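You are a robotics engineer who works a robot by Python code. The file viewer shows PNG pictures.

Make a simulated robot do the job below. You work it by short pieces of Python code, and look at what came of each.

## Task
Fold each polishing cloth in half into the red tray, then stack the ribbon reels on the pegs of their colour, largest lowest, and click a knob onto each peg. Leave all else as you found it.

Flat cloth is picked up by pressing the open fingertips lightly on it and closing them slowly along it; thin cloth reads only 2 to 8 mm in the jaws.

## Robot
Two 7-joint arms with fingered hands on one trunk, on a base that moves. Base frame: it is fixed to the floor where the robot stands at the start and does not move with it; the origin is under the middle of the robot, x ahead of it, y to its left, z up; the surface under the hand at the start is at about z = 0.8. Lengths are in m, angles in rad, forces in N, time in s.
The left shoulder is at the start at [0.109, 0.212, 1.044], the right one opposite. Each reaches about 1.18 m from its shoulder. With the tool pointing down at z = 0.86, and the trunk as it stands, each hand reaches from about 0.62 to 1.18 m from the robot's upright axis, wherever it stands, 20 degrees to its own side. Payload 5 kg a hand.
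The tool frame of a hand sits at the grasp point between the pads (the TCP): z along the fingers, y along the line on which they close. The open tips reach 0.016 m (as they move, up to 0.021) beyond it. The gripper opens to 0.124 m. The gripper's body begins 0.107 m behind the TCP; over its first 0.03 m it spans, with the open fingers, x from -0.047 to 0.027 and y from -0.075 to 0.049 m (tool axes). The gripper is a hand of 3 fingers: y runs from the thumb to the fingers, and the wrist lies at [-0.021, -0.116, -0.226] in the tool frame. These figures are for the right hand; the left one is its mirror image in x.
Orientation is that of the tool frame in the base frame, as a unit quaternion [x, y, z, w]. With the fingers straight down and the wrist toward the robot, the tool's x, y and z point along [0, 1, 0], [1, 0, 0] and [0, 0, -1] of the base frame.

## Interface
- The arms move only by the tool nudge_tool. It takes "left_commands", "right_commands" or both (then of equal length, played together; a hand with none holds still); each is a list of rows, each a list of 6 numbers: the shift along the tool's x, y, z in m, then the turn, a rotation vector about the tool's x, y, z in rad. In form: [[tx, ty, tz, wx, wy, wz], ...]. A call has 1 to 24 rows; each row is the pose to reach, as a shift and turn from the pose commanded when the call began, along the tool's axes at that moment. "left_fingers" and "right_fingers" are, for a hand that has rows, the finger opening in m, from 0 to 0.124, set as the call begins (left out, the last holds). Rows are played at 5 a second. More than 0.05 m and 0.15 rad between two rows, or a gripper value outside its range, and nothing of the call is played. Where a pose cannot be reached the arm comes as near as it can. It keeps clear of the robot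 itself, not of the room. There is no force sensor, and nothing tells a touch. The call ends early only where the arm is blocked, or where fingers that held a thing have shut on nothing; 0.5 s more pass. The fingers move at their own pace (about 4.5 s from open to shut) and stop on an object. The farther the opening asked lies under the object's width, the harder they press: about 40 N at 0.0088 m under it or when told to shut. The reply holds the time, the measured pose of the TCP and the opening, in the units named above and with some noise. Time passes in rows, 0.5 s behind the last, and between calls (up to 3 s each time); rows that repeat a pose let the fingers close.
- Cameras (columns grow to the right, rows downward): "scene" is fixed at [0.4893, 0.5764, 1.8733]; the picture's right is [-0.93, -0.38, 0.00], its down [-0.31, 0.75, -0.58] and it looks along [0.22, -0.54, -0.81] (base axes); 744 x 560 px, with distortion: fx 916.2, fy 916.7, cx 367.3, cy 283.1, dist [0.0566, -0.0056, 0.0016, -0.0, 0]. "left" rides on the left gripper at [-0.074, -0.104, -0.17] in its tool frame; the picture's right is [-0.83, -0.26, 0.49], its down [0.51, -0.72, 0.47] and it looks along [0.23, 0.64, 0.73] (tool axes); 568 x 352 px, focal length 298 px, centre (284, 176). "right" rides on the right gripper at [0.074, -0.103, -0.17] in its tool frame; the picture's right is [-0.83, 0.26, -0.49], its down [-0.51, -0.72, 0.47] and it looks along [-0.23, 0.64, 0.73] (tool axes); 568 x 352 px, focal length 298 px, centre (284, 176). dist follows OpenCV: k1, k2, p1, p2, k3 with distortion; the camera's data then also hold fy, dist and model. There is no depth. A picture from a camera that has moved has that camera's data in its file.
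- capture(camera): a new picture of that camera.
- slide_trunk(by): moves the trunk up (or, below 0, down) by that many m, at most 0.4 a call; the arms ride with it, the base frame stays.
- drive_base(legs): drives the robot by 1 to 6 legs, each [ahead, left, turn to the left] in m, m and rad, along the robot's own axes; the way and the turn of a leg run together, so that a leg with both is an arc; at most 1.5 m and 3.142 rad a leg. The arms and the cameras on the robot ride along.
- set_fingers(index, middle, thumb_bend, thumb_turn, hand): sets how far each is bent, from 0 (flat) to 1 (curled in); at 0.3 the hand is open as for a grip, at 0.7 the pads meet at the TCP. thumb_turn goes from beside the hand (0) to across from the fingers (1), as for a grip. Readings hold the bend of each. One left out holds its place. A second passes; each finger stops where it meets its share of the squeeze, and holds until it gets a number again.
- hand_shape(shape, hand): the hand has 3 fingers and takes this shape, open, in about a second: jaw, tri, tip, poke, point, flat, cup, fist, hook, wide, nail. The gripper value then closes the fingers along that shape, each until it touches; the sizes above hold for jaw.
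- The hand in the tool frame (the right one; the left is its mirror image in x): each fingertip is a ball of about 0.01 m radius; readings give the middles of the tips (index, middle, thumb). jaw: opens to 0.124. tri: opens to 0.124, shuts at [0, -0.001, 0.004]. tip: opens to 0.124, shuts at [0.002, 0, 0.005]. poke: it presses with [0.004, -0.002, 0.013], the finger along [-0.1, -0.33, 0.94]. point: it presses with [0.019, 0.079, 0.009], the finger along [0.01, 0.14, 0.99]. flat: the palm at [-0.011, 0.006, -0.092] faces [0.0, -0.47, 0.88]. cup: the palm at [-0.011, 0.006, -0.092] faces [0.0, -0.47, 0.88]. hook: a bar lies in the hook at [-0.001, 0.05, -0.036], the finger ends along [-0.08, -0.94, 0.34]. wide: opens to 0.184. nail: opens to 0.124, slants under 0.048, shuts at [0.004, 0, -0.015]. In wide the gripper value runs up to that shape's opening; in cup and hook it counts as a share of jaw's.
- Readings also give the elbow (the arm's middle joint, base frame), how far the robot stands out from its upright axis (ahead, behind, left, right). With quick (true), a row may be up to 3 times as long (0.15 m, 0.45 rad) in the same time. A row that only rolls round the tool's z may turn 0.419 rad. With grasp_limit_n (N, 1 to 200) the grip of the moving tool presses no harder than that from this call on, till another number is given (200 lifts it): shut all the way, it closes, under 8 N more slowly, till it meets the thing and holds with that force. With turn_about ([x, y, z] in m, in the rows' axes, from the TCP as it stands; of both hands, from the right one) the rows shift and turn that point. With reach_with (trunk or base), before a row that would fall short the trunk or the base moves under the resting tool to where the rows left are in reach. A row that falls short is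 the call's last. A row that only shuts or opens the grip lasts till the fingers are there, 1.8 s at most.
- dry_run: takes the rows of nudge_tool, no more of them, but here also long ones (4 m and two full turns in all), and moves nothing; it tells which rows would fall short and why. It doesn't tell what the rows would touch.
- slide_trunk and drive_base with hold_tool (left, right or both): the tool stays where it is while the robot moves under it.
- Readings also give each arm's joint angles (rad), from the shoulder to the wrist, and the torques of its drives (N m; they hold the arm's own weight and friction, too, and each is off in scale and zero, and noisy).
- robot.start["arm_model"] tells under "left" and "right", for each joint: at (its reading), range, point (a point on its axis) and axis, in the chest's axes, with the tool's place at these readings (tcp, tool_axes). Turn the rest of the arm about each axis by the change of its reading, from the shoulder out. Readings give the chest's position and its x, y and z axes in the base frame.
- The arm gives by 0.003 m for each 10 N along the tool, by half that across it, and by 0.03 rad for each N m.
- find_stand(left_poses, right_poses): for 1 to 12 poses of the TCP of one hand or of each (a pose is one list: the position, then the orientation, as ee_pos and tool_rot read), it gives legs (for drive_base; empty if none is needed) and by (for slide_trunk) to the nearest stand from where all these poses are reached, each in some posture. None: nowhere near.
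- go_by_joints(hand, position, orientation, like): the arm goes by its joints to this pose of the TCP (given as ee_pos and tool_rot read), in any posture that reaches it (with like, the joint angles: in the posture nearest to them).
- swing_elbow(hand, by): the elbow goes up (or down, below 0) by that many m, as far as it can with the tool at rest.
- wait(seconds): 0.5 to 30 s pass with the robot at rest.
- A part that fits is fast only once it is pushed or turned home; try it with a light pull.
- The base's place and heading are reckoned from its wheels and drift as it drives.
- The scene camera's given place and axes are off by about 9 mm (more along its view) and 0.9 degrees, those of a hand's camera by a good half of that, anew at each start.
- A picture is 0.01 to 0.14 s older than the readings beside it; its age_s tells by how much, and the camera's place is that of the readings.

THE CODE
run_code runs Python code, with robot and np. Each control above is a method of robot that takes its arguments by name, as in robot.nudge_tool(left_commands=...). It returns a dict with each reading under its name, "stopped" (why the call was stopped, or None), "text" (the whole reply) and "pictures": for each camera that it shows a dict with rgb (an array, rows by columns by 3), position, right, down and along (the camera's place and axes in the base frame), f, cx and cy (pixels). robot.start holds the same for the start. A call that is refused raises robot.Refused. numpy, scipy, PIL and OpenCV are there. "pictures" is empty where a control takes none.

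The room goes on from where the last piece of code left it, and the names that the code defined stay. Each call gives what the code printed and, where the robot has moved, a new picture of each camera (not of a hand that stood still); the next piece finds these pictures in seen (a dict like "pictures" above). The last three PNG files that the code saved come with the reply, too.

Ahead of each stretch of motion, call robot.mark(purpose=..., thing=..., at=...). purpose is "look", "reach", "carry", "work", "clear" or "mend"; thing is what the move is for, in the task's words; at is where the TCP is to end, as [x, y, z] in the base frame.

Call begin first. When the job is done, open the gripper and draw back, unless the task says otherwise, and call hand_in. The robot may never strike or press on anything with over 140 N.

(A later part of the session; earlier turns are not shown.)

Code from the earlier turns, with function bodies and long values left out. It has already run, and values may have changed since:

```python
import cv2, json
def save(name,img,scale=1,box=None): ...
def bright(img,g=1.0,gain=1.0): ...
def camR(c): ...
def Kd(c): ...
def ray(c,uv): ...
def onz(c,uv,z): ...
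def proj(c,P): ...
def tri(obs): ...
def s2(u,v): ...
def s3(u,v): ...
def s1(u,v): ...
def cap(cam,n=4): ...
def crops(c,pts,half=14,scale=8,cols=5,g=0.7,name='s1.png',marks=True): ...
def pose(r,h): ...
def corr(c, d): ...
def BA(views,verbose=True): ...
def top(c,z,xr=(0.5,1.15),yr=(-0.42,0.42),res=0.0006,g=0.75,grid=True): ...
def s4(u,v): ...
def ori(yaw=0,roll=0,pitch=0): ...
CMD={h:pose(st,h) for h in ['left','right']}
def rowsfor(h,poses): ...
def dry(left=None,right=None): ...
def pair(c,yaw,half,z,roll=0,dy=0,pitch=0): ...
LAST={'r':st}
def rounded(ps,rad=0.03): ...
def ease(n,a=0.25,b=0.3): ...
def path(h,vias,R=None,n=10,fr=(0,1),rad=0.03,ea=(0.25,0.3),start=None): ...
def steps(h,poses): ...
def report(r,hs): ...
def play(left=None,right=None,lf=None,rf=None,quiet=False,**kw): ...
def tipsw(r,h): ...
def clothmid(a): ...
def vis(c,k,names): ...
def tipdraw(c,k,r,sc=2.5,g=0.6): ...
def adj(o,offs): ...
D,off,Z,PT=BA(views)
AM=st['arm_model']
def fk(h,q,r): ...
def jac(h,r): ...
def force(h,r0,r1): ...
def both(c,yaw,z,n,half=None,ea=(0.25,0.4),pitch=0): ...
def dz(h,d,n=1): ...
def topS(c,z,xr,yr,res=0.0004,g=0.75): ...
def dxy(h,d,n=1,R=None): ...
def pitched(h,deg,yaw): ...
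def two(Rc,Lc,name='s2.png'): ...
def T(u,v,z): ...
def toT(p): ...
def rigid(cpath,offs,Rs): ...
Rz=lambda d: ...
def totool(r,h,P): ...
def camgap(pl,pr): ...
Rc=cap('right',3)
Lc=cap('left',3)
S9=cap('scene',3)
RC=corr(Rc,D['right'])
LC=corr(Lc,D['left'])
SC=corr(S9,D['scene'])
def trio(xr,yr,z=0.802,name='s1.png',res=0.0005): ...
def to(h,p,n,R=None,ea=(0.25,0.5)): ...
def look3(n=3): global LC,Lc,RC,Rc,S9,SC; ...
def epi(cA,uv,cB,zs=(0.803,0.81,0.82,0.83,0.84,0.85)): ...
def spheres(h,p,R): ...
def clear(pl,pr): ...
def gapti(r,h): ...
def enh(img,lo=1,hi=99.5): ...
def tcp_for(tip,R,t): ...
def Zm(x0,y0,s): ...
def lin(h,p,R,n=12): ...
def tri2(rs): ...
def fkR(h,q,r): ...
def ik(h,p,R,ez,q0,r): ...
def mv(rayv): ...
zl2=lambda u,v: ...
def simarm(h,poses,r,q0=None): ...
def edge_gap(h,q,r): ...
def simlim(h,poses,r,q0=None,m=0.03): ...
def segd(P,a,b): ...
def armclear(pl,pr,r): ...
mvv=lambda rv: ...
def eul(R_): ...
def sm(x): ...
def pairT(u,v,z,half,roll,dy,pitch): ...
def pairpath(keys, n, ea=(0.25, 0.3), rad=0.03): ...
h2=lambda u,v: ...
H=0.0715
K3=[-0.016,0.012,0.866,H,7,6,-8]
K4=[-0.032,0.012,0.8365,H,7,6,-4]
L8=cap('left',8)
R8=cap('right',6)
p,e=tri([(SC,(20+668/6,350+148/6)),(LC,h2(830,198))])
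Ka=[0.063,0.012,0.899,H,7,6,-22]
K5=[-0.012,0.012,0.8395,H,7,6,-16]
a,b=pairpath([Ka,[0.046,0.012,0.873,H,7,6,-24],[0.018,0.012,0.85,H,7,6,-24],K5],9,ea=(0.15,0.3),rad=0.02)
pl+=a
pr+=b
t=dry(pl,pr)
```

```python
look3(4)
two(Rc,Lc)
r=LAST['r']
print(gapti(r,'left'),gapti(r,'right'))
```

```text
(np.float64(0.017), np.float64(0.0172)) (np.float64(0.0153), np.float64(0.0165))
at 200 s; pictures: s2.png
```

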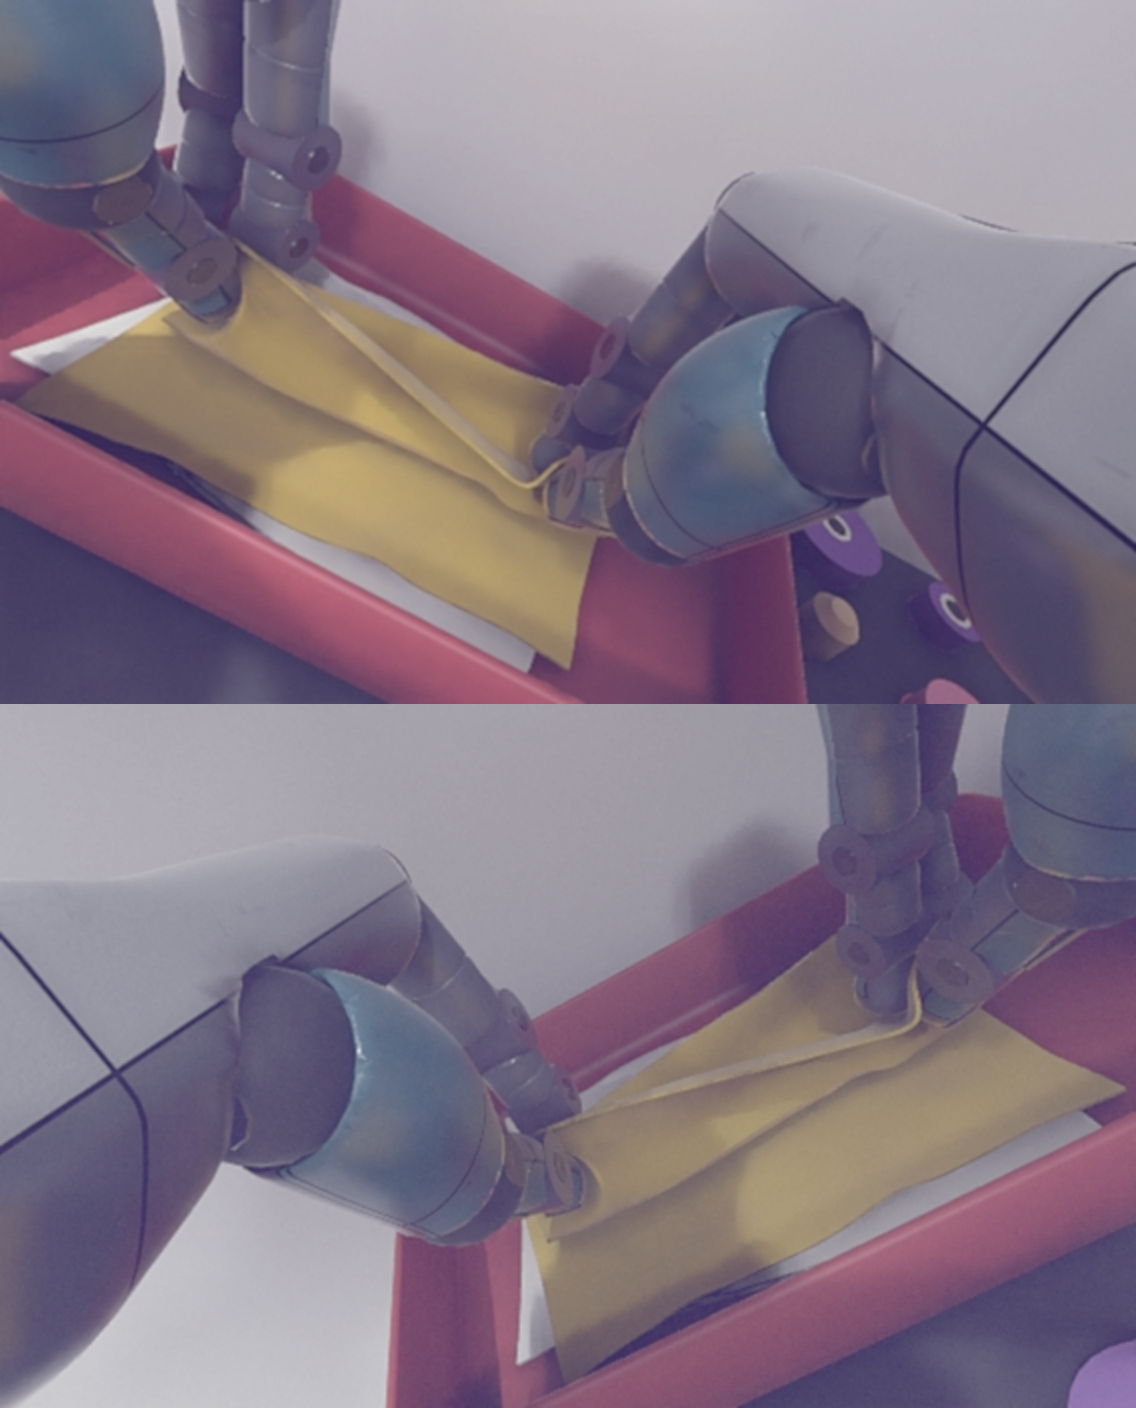

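```python
lA,_=pairT(-0.022,0.015,0.8365,0.0715,7,6,-10)
_,rA=pairT(-0.029,0.012,0.8365,0.0715,7,6,-10)
pl=path('left',[lA[0]],lA[1],n=4); pr=path('right',[rA[0]],rA[1],n=4)
print(clear(pl,pr),camgap(pl,pr)); print(dry(pl,pr)[:300])
robot.mark(purpose='work',thing='yellow polishing cloth',at=list(map(float,rA[0])))
r=play(pl,pr)
look3(3); two(Rc,Lc)
print(gapti(r,'left'),gapti(r,'right'))
```

```text
(np.float64(0.0229), 0, 0, 0) 0.05886972866533943
every row is in reach
left fingertips at the last pose, as now bent (base frame): [[0.942, 0.286, 0.833], [0.935, 0.313, 0.83], [0.929, 0.297, 0.832]]
right fingertips at the last pose, as now bent (base frame): [[0.945, 0.162, 0.833], [0.948, 0.137, 0.829], [0.937, 0.149, 0.833]]
t 200.9 stopped None
left pos [0.9342 0.2946 0.836 ] err mm [ 1.  -0.3 -0.5] rot err [-0.001 -0.003  0.002] w 0.0
   tips [[-0.009, 0.007, 0.0055], [0.0183, 0.0006, 0.0045], [0.0017, -0.0046, 0.003]] bend [0.7, 0.72, 0.7, 1.0] tq [42.25, 3.11, 22.07, 0.35, -1.01, 0.77, -0.01]
right pos [0.9404 0.1506 0.8362] err mm [-0.   1.6 -0.3] rot err [-0.    -0.001  0.002] w 0.0
   tips [[0.0099, 0.0055, 0.0063], [-0.0154, 0.0026, 0.0058], [-0.0009, -0.0049, 0.0035]] bend [0.68, 0.71, 0.7, 1.0] tq [49.91, 4.5, 18.49, -4.81, -0.88, -0.32, 0.25]
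(np.float64(0.016), np.float64(0.0175)) (np.float64(0.0153), np.float64(0.0165))
at 201 s; pictures: scene, right, left, s2.png
```

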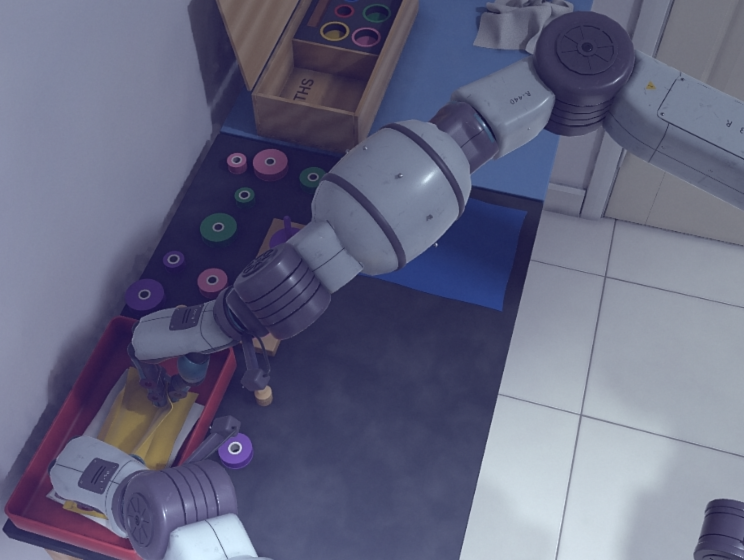

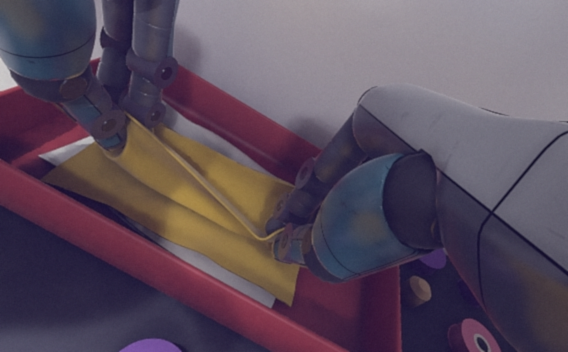

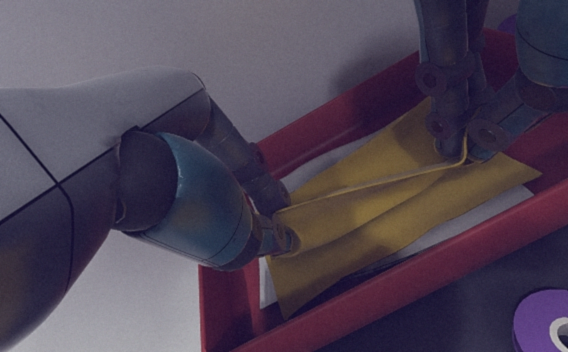

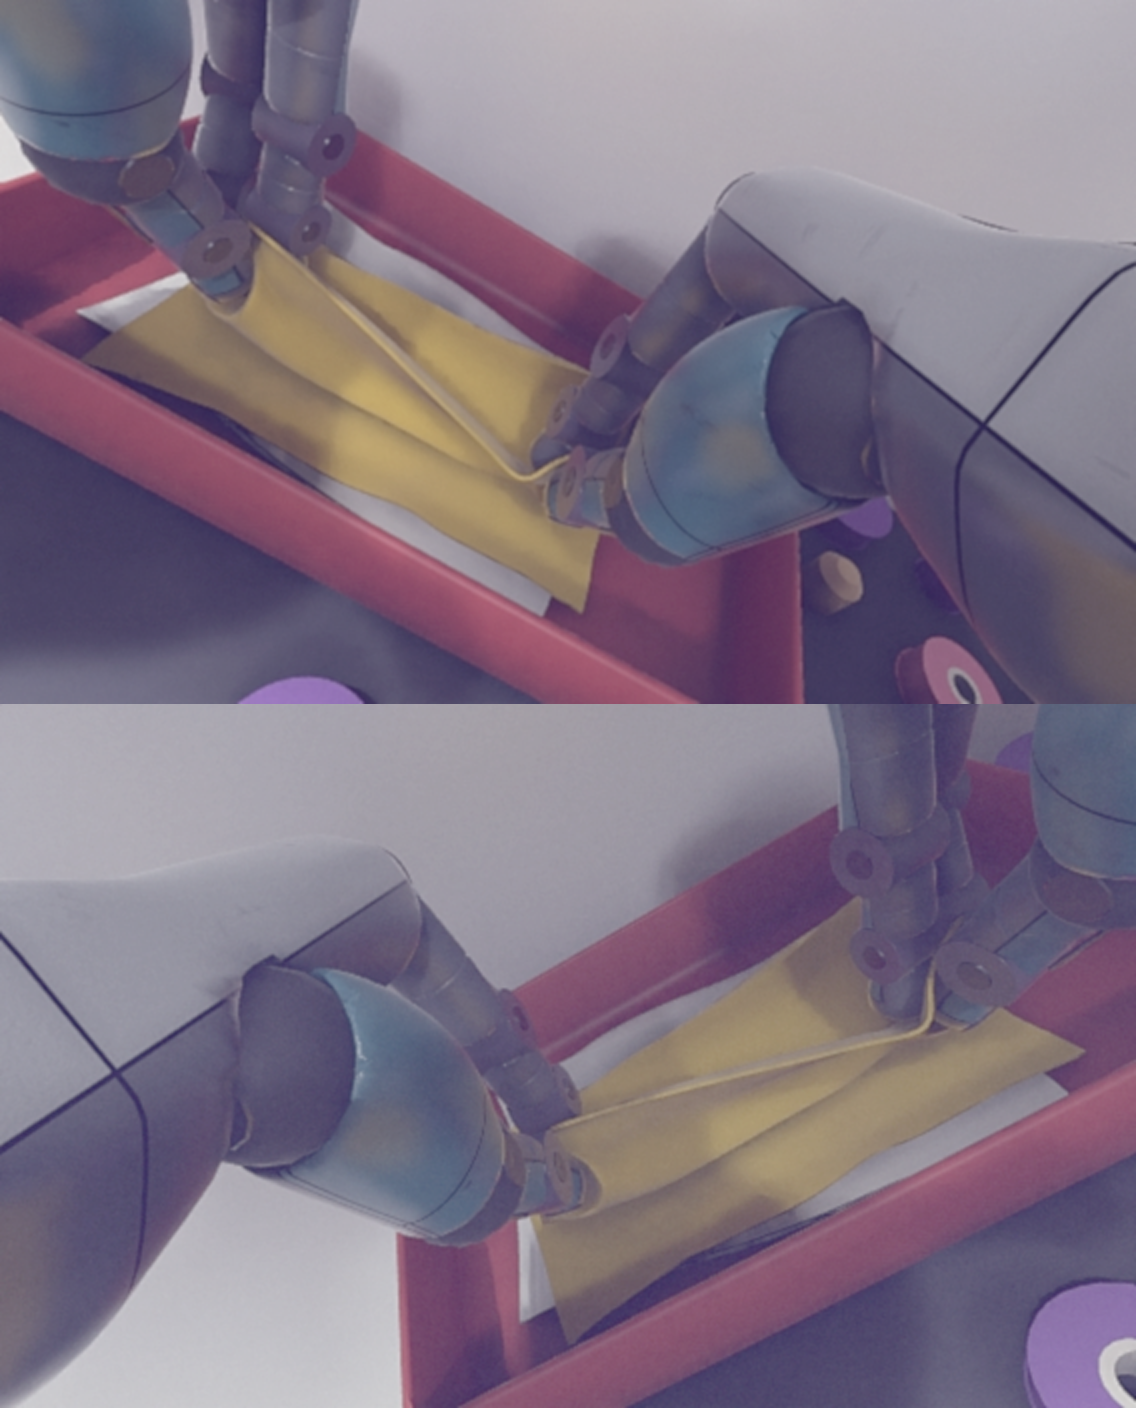

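```python
def tt(a,b):
    p,e=tri([(RC,h2(*a)),(LC,h2(b[0],b[1]-704))]); return np.r_[toT(p),p[2]].round(4),np.round(e,4)
print('NL',tt((85,362),(572,1342)))
print('NR',tt((585,612),(1083,1050)))
print('white NR',tt((545,616),(1068,1096)))
print('white NL',tt((78,312),(522,1322)))
print('top edge bend',tt((520,477),(925,1030)))
for nm,c,uv in [('foldL',RC,(325,250)),('foldM',RC,(460,320)),('foldR',RC,(590,375)),('foldRend',LC,(862,193)),('foldM',LC,(720,310)),('foldL',LC,(580,405)),('bulge',RC,(215,315)),('bulge',RC,(300,380)),('bulge',RC,(420,450)),('bulge',LC,(545,535)),('bulge',LC,(660,480)),('bulge',LC,(800,385))]:
    print(nm,[toT(onz(c,h2(*uv),z)).round(3) for z in (0.815,0.825)])
r=LAST['r']
for h in ['left','right']:
    print(h,[np.r_[toT(w),w[2]].round(4) for w in tipsw(r,h)])
trio((0.86,1.07),(0.04,0.38),0.82,'s1.png',0.0006)
```

```text
NL (array([-0.057 ,  0.1079,  0.798 ]), array([0.0008, 0.0008]))
NR (array([-0.0542, -0.0828,  0.8049]), array([0.0007, 0.0007]))
white NR (array([-0.0615, -0.0702,  0.8004]), array([0.0019, 0.0019]))
white NL (array([-0.0442,  0.1225,  0.8021]), array([0.0007, 0.0007]))
top edge bend (array([-0.0446, -0.0372,  0.8404]), array([0.0011, 0.0011]))
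foldL [array([0.033, 0.079]), array([0.022, 0.074])]
foldM [array([0.038, 0.014]), array([0.026, 0.012])]
foldR [array([ 0.049, -0.051]), array([ 0.038, -0.049])]
foldRend [array([ 0.052, -0.083]), array([ 0.04 , -0.075])]
foldM [array([ 0.031, -0.001]), array([0.02 , 0.002])]
foldL [array([0.022, 0.071]), array([0.012, 0.069])]
bulge [array([-0.026,  0.085]), array([-0.034,  0.079])]
bulge [array([-0.033,  0.046]), array([-0.04 ,  0.042])]
bulge [array([-0.034, -0.003]), array([-0.042, -0.004])]
bulge [array([-0.028,  0.102]), array([-0.035,  0.098])]
bulge [array([-0.031,  0.055]), array([-0.038,  0.055])]
bulge [array([-0.024, -0.005]), array([-0.031, -0.002])]
left [array([-0.0142,  0.0759,  0.833 ]), array([-0.0178,  0.1035,  0.8295]), array([-0.0249,  0.0877,  0.8321])]
right [array([-0.0235, -0.0468,  0.8322]), array([-0.0238, -0.072 ,  0.8291]), array([-0.033 , -0.0587,  0.8318])]
at 201 s; pictures: s1.png
```

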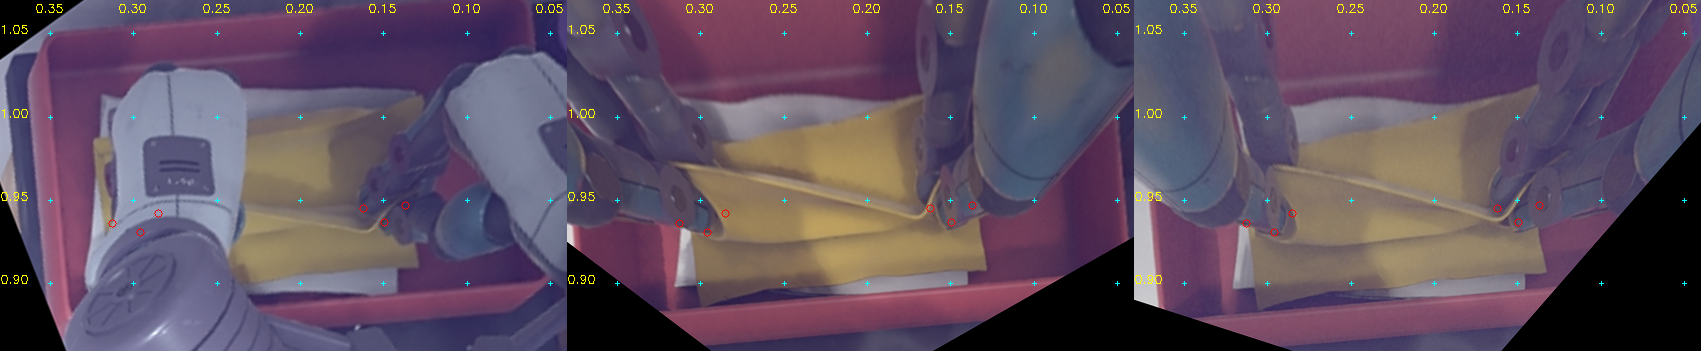

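```python
l1,_=pairT(-0.044,0.015,0.844,0.0715,7,6,-3); l2,_=pairT(-0.06,0.018,0.905,0.0735,7,6,0)
_,r1=pairT(-0.042,0.012,0.842,0.0715,7,6,-3); _,r2=pairT(-0.06,0.010,0.905,0.0735,7,6,0)
pl=[CMD['left']]*3+path('left',[l1[0],l2[0]],l2[1],n=8,fr=(0,0.4),rad=0.008,ea=(0.5,0.3))
pr=[CMD['right']]*3+path('right',[r1[0],r2[0]],r2[1],n=8,fr=(0,0.4),rad=0.008,ea=(0.5,0.3))
for a,b in zip(pl,pr): print(np.r_[toT(a[0]),a[0][2]].round(3),eul(a[1]).round(1),np.r_[toT(b[0]),b[0][2]].round(3))
print(clear(pl,pr),camgap(pl,pr),steps('left',pl)); print(dry(pl,pr)[:60])
robot.mark(purpose='clear',thing='yellow polishing cloth',at=list(map(float,r2[0])))
r=play(pl,pr,lf=0.018,rf=0.018)
look3(3); two(Rc,Lc)
trio((0.86,1.07),(0.04,0.38),0.815,'s1.png',0.0006)
```

```text
[-0.022  0.087  0.836] [ -0.4  -7.  -10. ] [-0.029 -0.059  0.836]
[-0.022  0.087  0.836] [ -0.4  -7.  -10. ] [-0.029 -0.059  0.836]
[-0.022  0.087  0.836] [ -0.4  -7.  -10. ] [-0.029 -0.059  0.836]
[-0.025  0.087  0.837] [-0.4 -7.  -9.2] [-0.031 -0.059  0.837]
[-0.031  0.087  0.84 ] [-0.4 -7.  -7.2] [-0.037 -0.06   0.84 ]
[-0.041  0.087  0.844] [-0.4 -7.  -4. ] [-0.044 -0.06   0.848]
[-0.047  0.088  0.857] [-0.4 -7.   0. ] [-0.047 -0.061  0.861]
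[-0.052  0.089  0.874] [-0.4 -7.   0. ] [-0.052 -0.062  0.876]
[-0.056  0.09   0.89 ] [-0.4 -7.   0. ] [-0.056 -0.063  0.891]
[-0.059  0.091  0.901] [-0.4 -7.   0. ] [-0.059 -0.063  0.901]
[-0.06   0.092  0.905] [-0.4 -7.   0. ] [-0.06  -0.063  0.905]
(np.float64(0.026), 4, 0, 0) 0.06195808881653569 (np.float64(0.017214155994235973), 0.06905064759103777)
every row is in reach
left fingertips at the last pose, as n
t 204.2 stopped None
left pos [0.8956 0.2969 0.9042] err mm [ 0.7  0.7 -0.8] rot err [-0.001 -0.004  0.003] w 0.0165
   tips [[-0.0079, 0.0184, 0.0051], [0.0161, 0.0192, 0.0045], [0.0003, -0.0203, 0.0043]] bend [0.64, 0.64, 0.65, 1.0] tq [42.32, -1.89, 22.08, -0.62, -0.34, 1.02, -0.03]
right pos [0.9108 0.1431 0.9051] err mm [0.8 1.2 0.1] rot err [ 0.001 -0.004  0.005] w 0.0211
   tips [[0.0082, 0.0188, 0.0048], [-0.0151, 0.0196, 0.0037], [-0.0002, -0.0207, 0.0031]] bend [0.64, 0.64, 0.63, 1.0] tq [48.79, 2.97, 19.51, -5.03, -0.55, -1.04, 0.32]
at 204 s; pictures: scene, right, left, s2.png, s1.png
```

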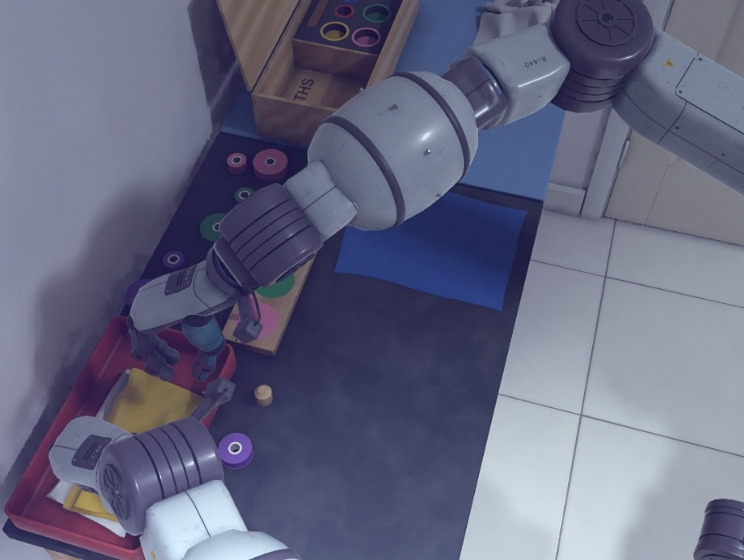

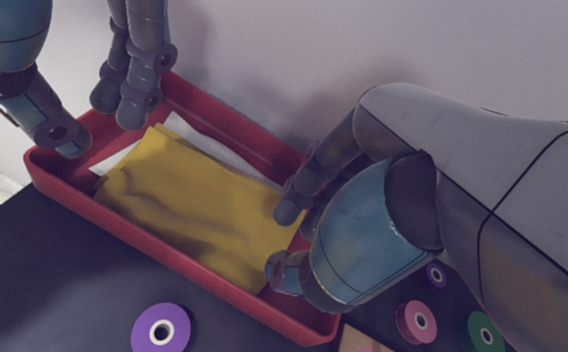

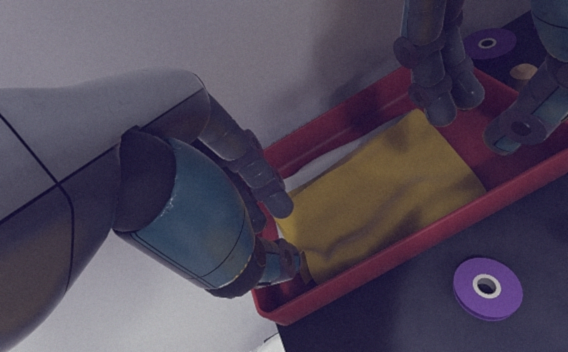

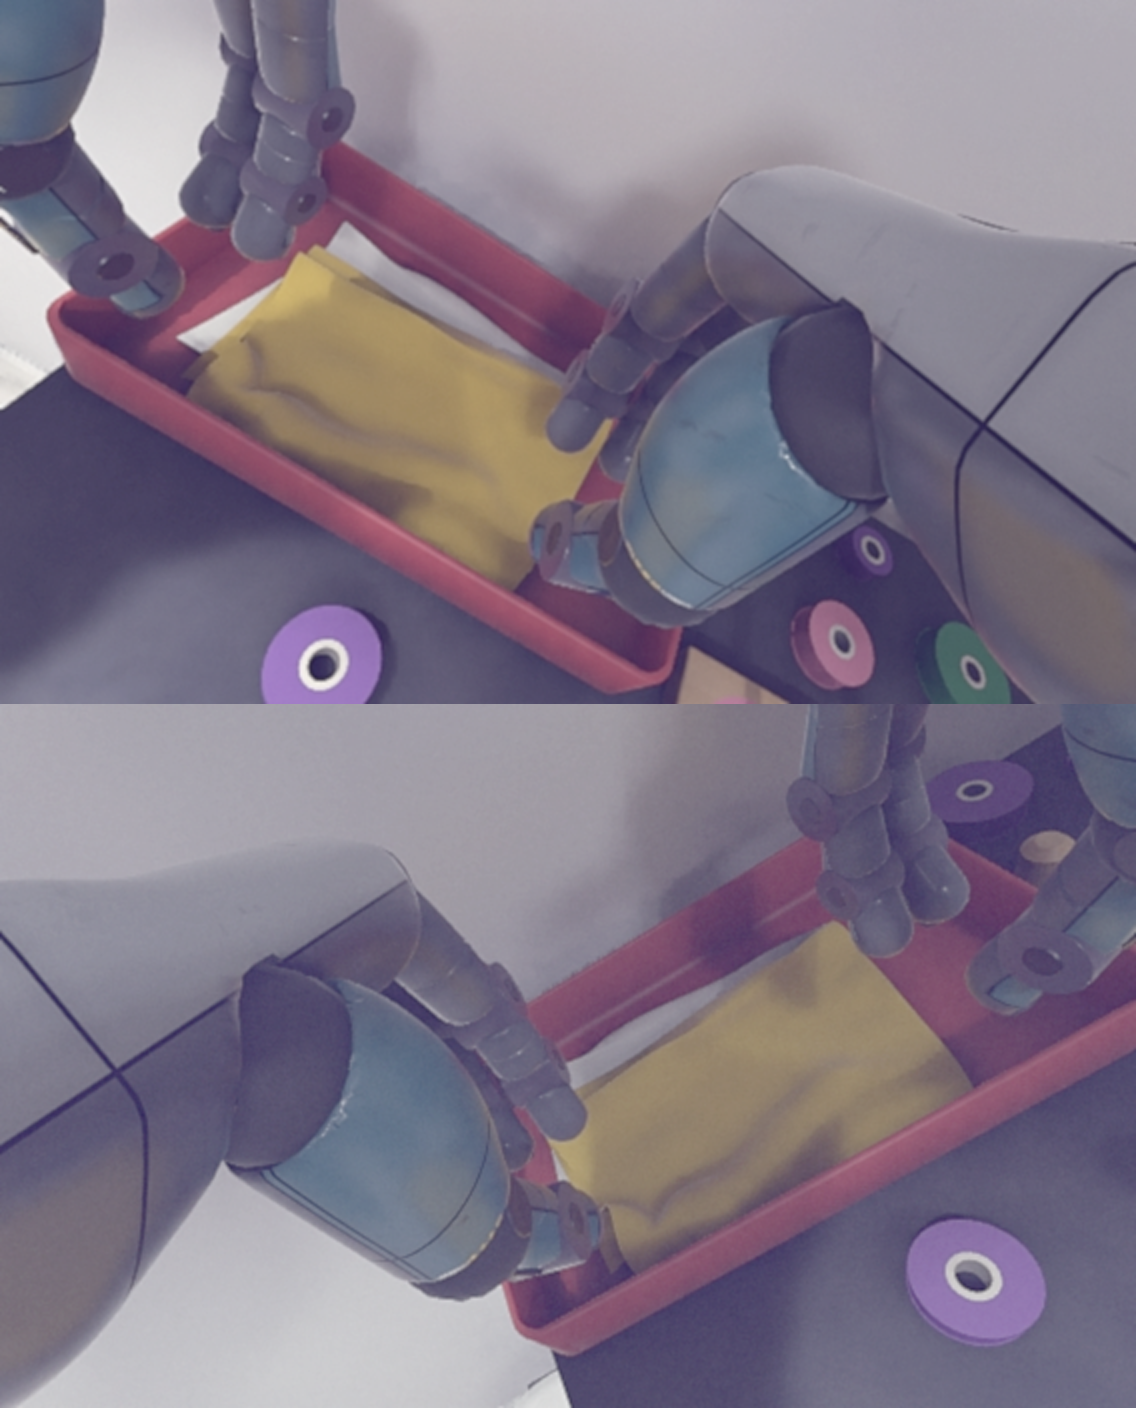

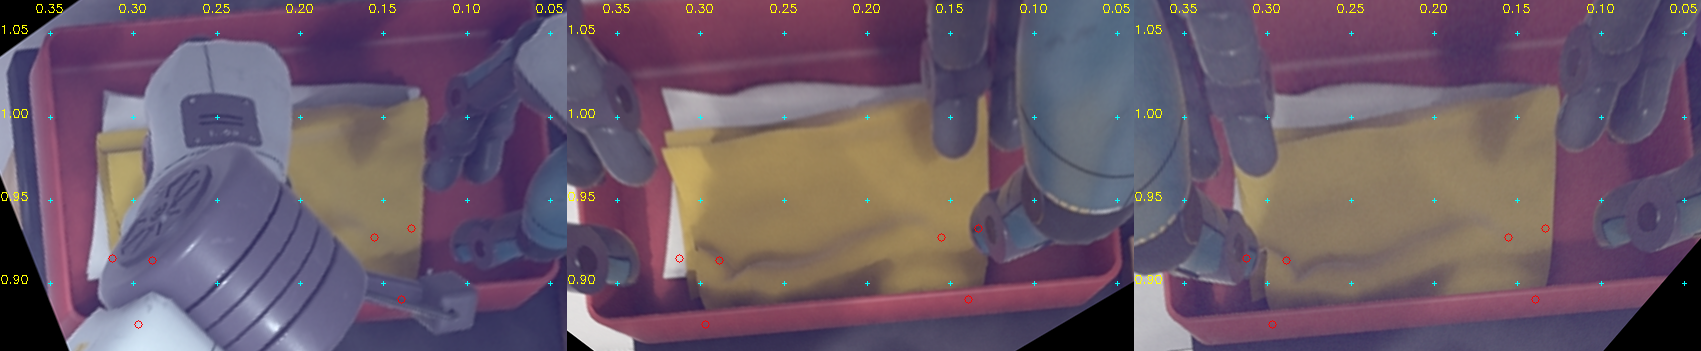

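```python
r=LAST['r']
print(r['text'])
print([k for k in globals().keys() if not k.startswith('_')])
print(AM['left']['range'],AM['right']['range'])
save('s1.png',topS(S9,0.802,(0.55,0.95),(-0.42,-0.05),0.0005))
```

```text
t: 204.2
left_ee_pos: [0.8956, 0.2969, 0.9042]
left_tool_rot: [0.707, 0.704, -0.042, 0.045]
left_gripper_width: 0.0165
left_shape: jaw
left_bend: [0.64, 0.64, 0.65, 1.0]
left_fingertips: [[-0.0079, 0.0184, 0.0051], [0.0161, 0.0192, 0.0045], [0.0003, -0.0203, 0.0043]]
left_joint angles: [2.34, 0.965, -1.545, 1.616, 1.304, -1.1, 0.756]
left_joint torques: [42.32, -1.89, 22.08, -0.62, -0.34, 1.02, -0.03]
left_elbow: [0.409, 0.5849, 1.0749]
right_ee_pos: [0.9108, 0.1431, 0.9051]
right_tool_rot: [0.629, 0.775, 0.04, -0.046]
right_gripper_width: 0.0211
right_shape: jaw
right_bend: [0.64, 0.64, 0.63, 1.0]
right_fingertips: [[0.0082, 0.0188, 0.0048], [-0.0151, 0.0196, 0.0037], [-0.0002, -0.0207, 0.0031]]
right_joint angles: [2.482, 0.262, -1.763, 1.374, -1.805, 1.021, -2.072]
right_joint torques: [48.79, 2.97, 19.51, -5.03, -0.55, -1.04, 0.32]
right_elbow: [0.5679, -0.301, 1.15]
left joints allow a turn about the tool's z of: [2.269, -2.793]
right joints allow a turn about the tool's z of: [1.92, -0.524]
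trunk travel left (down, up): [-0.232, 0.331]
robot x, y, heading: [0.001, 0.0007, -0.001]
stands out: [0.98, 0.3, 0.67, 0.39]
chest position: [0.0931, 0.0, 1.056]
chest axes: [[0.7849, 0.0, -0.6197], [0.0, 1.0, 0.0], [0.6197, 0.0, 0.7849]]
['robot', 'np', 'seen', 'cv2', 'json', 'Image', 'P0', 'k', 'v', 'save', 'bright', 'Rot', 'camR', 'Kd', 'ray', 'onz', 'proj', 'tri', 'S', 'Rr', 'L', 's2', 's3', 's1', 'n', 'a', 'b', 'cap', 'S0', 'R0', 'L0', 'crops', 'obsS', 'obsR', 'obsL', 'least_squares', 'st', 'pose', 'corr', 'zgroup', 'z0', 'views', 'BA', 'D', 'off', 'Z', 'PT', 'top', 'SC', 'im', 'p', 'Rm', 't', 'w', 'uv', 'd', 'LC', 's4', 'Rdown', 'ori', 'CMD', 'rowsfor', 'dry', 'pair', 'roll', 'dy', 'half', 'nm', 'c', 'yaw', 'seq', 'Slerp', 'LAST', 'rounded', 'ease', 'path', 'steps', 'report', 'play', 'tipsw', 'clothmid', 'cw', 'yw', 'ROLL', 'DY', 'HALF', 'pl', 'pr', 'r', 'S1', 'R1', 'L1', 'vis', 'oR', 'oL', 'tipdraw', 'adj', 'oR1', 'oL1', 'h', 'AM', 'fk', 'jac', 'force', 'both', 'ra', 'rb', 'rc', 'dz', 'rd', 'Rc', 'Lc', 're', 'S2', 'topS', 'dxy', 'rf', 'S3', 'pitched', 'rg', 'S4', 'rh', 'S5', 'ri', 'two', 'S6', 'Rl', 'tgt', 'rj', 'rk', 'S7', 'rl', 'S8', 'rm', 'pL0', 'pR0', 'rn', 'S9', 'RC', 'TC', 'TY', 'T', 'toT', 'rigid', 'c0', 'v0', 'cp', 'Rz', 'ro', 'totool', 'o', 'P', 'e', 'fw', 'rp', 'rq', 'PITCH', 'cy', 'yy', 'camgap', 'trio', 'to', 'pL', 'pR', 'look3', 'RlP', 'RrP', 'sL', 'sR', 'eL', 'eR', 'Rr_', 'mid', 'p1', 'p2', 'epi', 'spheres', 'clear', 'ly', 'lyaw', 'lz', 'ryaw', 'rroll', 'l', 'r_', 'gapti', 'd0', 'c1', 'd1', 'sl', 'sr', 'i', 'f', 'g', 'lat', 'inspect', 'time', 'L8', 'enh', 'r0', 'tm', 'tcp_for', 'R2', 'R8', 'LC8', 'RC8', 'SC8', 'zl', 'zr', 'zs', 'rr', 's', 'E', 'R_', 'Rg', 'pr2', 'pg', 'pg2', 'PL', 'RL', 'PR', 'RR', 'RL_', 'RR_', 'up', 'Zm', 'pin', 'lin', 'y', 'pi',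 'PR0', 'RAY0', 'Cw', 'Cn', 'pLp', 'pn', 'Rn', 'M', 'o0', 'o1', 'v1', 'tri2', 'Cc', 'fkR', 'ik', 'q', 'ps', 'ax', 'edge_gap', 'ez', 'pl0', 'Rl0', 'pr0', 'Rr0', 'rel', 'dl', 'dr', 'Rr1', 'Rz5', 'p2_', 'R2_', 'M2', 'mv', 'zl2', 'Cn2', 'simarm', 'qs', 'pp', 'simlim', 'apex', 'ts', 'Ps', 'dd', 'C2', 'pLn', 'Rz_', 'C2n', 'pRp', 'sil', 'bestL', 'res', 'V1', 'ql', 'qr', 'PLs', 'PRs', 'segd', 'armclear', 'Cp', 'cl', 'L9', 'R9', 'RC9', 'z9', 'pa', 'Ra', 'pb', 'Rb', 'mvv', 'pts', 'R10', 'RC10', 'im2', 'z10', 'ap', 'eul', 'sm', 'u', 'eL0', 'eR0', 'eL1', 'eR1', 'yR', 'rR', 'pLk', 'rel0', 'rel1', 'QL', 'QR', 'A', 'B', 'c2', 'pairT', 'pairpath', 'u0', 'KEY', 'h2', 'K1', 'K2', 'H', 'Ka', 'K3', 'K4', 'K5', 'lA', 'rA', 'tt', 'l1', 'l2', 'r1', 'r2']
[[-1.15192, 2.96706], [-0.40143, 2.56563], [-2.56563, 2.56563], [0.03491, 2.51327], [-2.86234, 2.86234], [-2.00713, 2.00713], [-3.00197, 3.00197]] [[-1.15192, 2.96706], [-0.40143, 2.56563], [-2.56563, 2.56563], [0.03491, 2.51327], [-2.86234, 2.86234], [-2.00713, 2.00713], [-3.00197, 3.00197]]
at 204 s; pictures: s1.png
```

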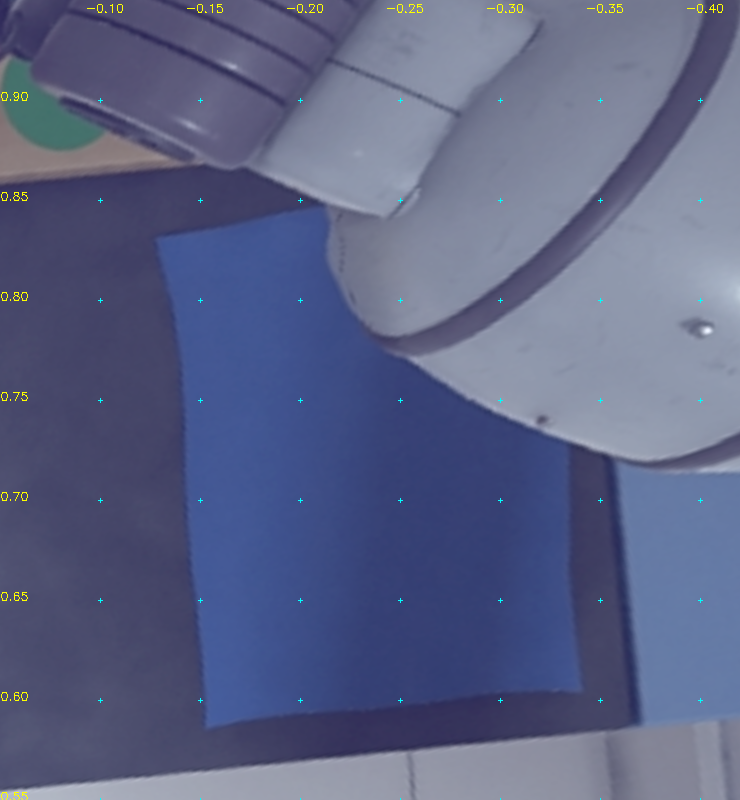

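```python
cb=np.array([0.718,-0.236]); yb=5.8
bl,_=pair(cb,yb,0.070,0.835,7,6,3.5); _,br=pair(cb,yb,0.070,0.835,7,6,1.5)
pl=path('left',[np.array([0.80,0.16,0.92]),np.array([0.72,-0.12,0.88]),bl[0]],bl[1],n=18,rad=0.08)
pr=path('right',[np.array([0.815,0.008,0.92]),np.array([0.735,-0.262,0.88]),br[0]],br[1],n=18,rad=0.08)
print(steps('left',pl),steps('right',pr),clear(pl,pr),camgap(pl,pr))
print(dry(pl,pr))
r=LAST['r']
QL=simlim('left',pl,r);QR=simlim('right',pr,r)
for a,b in zip(QL[::3]+[QL[-1]],QR[::3]+[QR[-1]]): print(a.round(2),b.round(2),edge_gap('left',a,r),edge_gap('right',b,r),fk('left',a,r)[1][3].round(2),fk('right',b,r)[1][3].round(2))
print(np.linalg.norm(fk('left',QL[-1],r)[0]-bl[0]))
```

```text
(np.float64(0.03883823369300188), 0.004539264683951171) (np.float64(0.0378476441704228), 0.002004418034630906) (np.float64(0.0188), 17, 0, 0) 0.05483448447335902
every row is in reach
left fingertips at the last pose, as now bent (base frame): [[0.73, -0.175, 0.83], [0.731, -0.151, 0.827], [0.692, -0.166, 0.832]]
right fingertips at the last pose, as now bent (base frame): [[0.744, -0.292, 0.83], [0.749, -0.316, 0.828], [0.707, -0.309, 0.832]]
[ 2.34  0.96 -1.54  1.63  1.3  -1.11  0.76] [ 2.49  0.28 -1.76  1.39 -1.8   1.03 -2.06] 0.322 0.332 [0.41 0.58 1.08] [ 0.57 -0.31  1.15]
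[ 2.36  0.95 -1.55  1.77  1.26 -1.17  0.92] [ 2.52  0.41 -1.77  1.58 -1.82  1.04 -2.01] 0.321 0.339 [0.41 0.58 1.08] [ 0.55 -0.37  1.16]
[ 2.39  0.86 -1.55  1.93  1.2  -1.27  1.16] [ 2.56  0.65 -1.78  1.82 -1.83  1.06 -2.01] 0.318 0.342 [0.44 0.55 1.09] [ 0.49 -0.47  1.16]
[ 2.38  0.69 -1.56  1.97  1.15 -1.35  1.37] [ 2.57  0.88 -1.81  1.96 -1.82  1.03 -2.12] 0.309 0.328 [0.5  0.49 1.1 ] [ 0.43 -0.56  1.14]
[ 2.37  0.48 -1.58  1.95  1.11 -1.42  1.55] [ 2.57  1.1  -1.83  2.03 -1.79  1.   -2.29] 0.302 0.308 [0.55 0.4  1.1 ] [ 0.34 -0.62  1.11]
[ 2.33  0.34 -1.6   1.9   1.06 -1.43  1.64] [ 2.54  1.23 -1.86  2.04 -1.78  0.95 -2.42] 0.277 0.277 [0.57 0.34 1.09] [ 0.29 -0.65  1.09]
[ 2.32  0.31 -1.62  1.89  1.05 -1.43  1.66] [ 2.53  1.26 -1.87  2.04 -1.79  0.93 -2.44] 0.266 0.267 [0.57 0.32 1.08] [ 0.29 -0.66  1.08]
9.413433973533518e-08
at 204 s; pictures: scene
```

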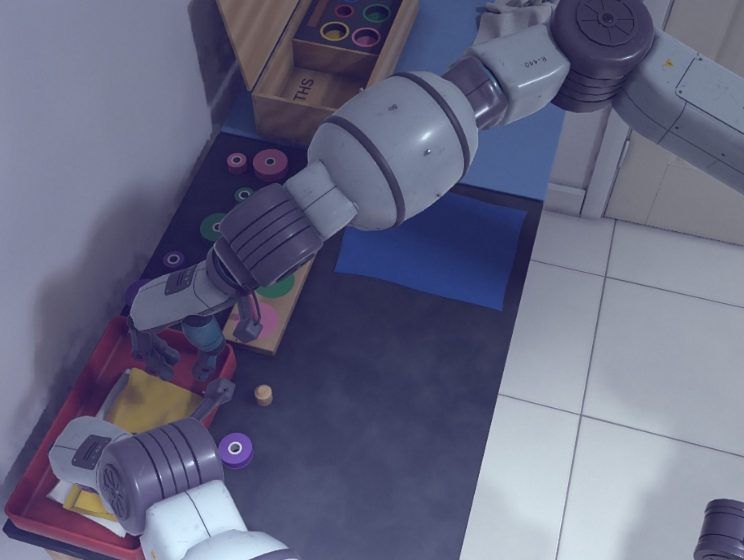

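```python
RO,DYY,HB=5,8.5,0.070
bl,_=pair(cb,yb,HB,0.826,RO,DYY,3.5); _,br=pair(cb,yb,HB,0.826,RO,DYY,1.5)
pl=path('left',[np.array([0.79,0.17,0.925]),np.array([0.715,-0.12,0.885]),bl[0]],bl[1],n=19,rad=0.08,ea=(0.2,0.35))
pr=path('right',[np.array([0.805,0.018,0.925]),np.array([0.73,-0.264,0.885]),br[0]],br[1],n=19,rad=0.08,ea=(0.2,0.35))
print(steps('left',pl),steps('right',pr),clear(pl,pr),camgap(pl,pr))
for a,b in list(zip(pl,pr))[:9]: print(a[0].round(3),b[0].round(3))
txt=dry(pl,pr); print(txt[:40])
if txt.startswith('every') and clear(pl,pr)[0]>0.01:
    robot.mark(purpose='reach',thing='blue polishing cloth',at=[float(br[0][0]),float(br[0][1]),0.8135])
    r=play(pl,pr,lf=0.03,rf=0.03)
    look3(4); two(Rc,Lc)
    trio((0.56,0.88),(-0.38,-0.09),0.802,'s1.png',0.0006)
    save('s3.png',topS(S9,0.812,(0.85,1.08),(0.04,0.38),0.0003))
```

```text
(np.float64(0.037715693302234635), 0.005953064723374621) (np.float64(0.036818288582629366), 0.004685689256073949) (np.float64(0.0153), 18, 0, 0) 0.05127879105800503
[0.89  0.29  0.906] [0.905 0.136 0.906]
[0.879 0.277 0.908] [0.894 0.124 0.908]
[0.863 0.257 0.911] [0.878 0.104 0.911]
[0.84  0.231 0.915] [0.856 0.079 0.915]
[0.818 0.201 0.919] [0.834 0.049 0.919]
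[0.799 0.168 0.92 ] [0.815 0.018 0.92 ]
[0.783 0.134 0.919] [ 0.799 -0.015  0.919]
[0.772 0.098 0.915] [ 0.787 -0.05   0.915]
[0.762 0.062 0.91 ] [ 0.778 -0.085  0.91 ]
every row is in reach
left fingertips at
t 208.5 stopped None
left pos [ 0.7122 -0.1669  0.8259] err mm [ 1.3 -0.5 -0.1] rot err [-0.005 -0.004 -0.004] w 0.0267
   tips [[-0.0081, 0.0234, 0.0045], [0.0154, 0.0254, 0.0062], [0.0, -0.0263, 0.0037]] bend [0.6, 0.6, 0.61, 1.0] tq [43.81, 1.61, 21.47, 0.01, -1.13, 0.3, -0.05]
right pos [ 0.7266 -0.3046  0.8254] err mm [ 1.5  1.  -0.6] rot err [ 0.007 -0.002 -0.001] w 0.0304
   tips [[0.0084, 0.0243, 0.0049], [-0.0157, 0.0244, 0.0039], [-0.0007, -0.025, 0.0032]] bend [0.6, 0.61, 0.6, 1.0] tq [28.06, -7.06, 20.33, -0.4, -0.17, -1.21, 0.26]
at 209 s; pictures: scene, right, left, s2.png, s1.png, s3.png
```

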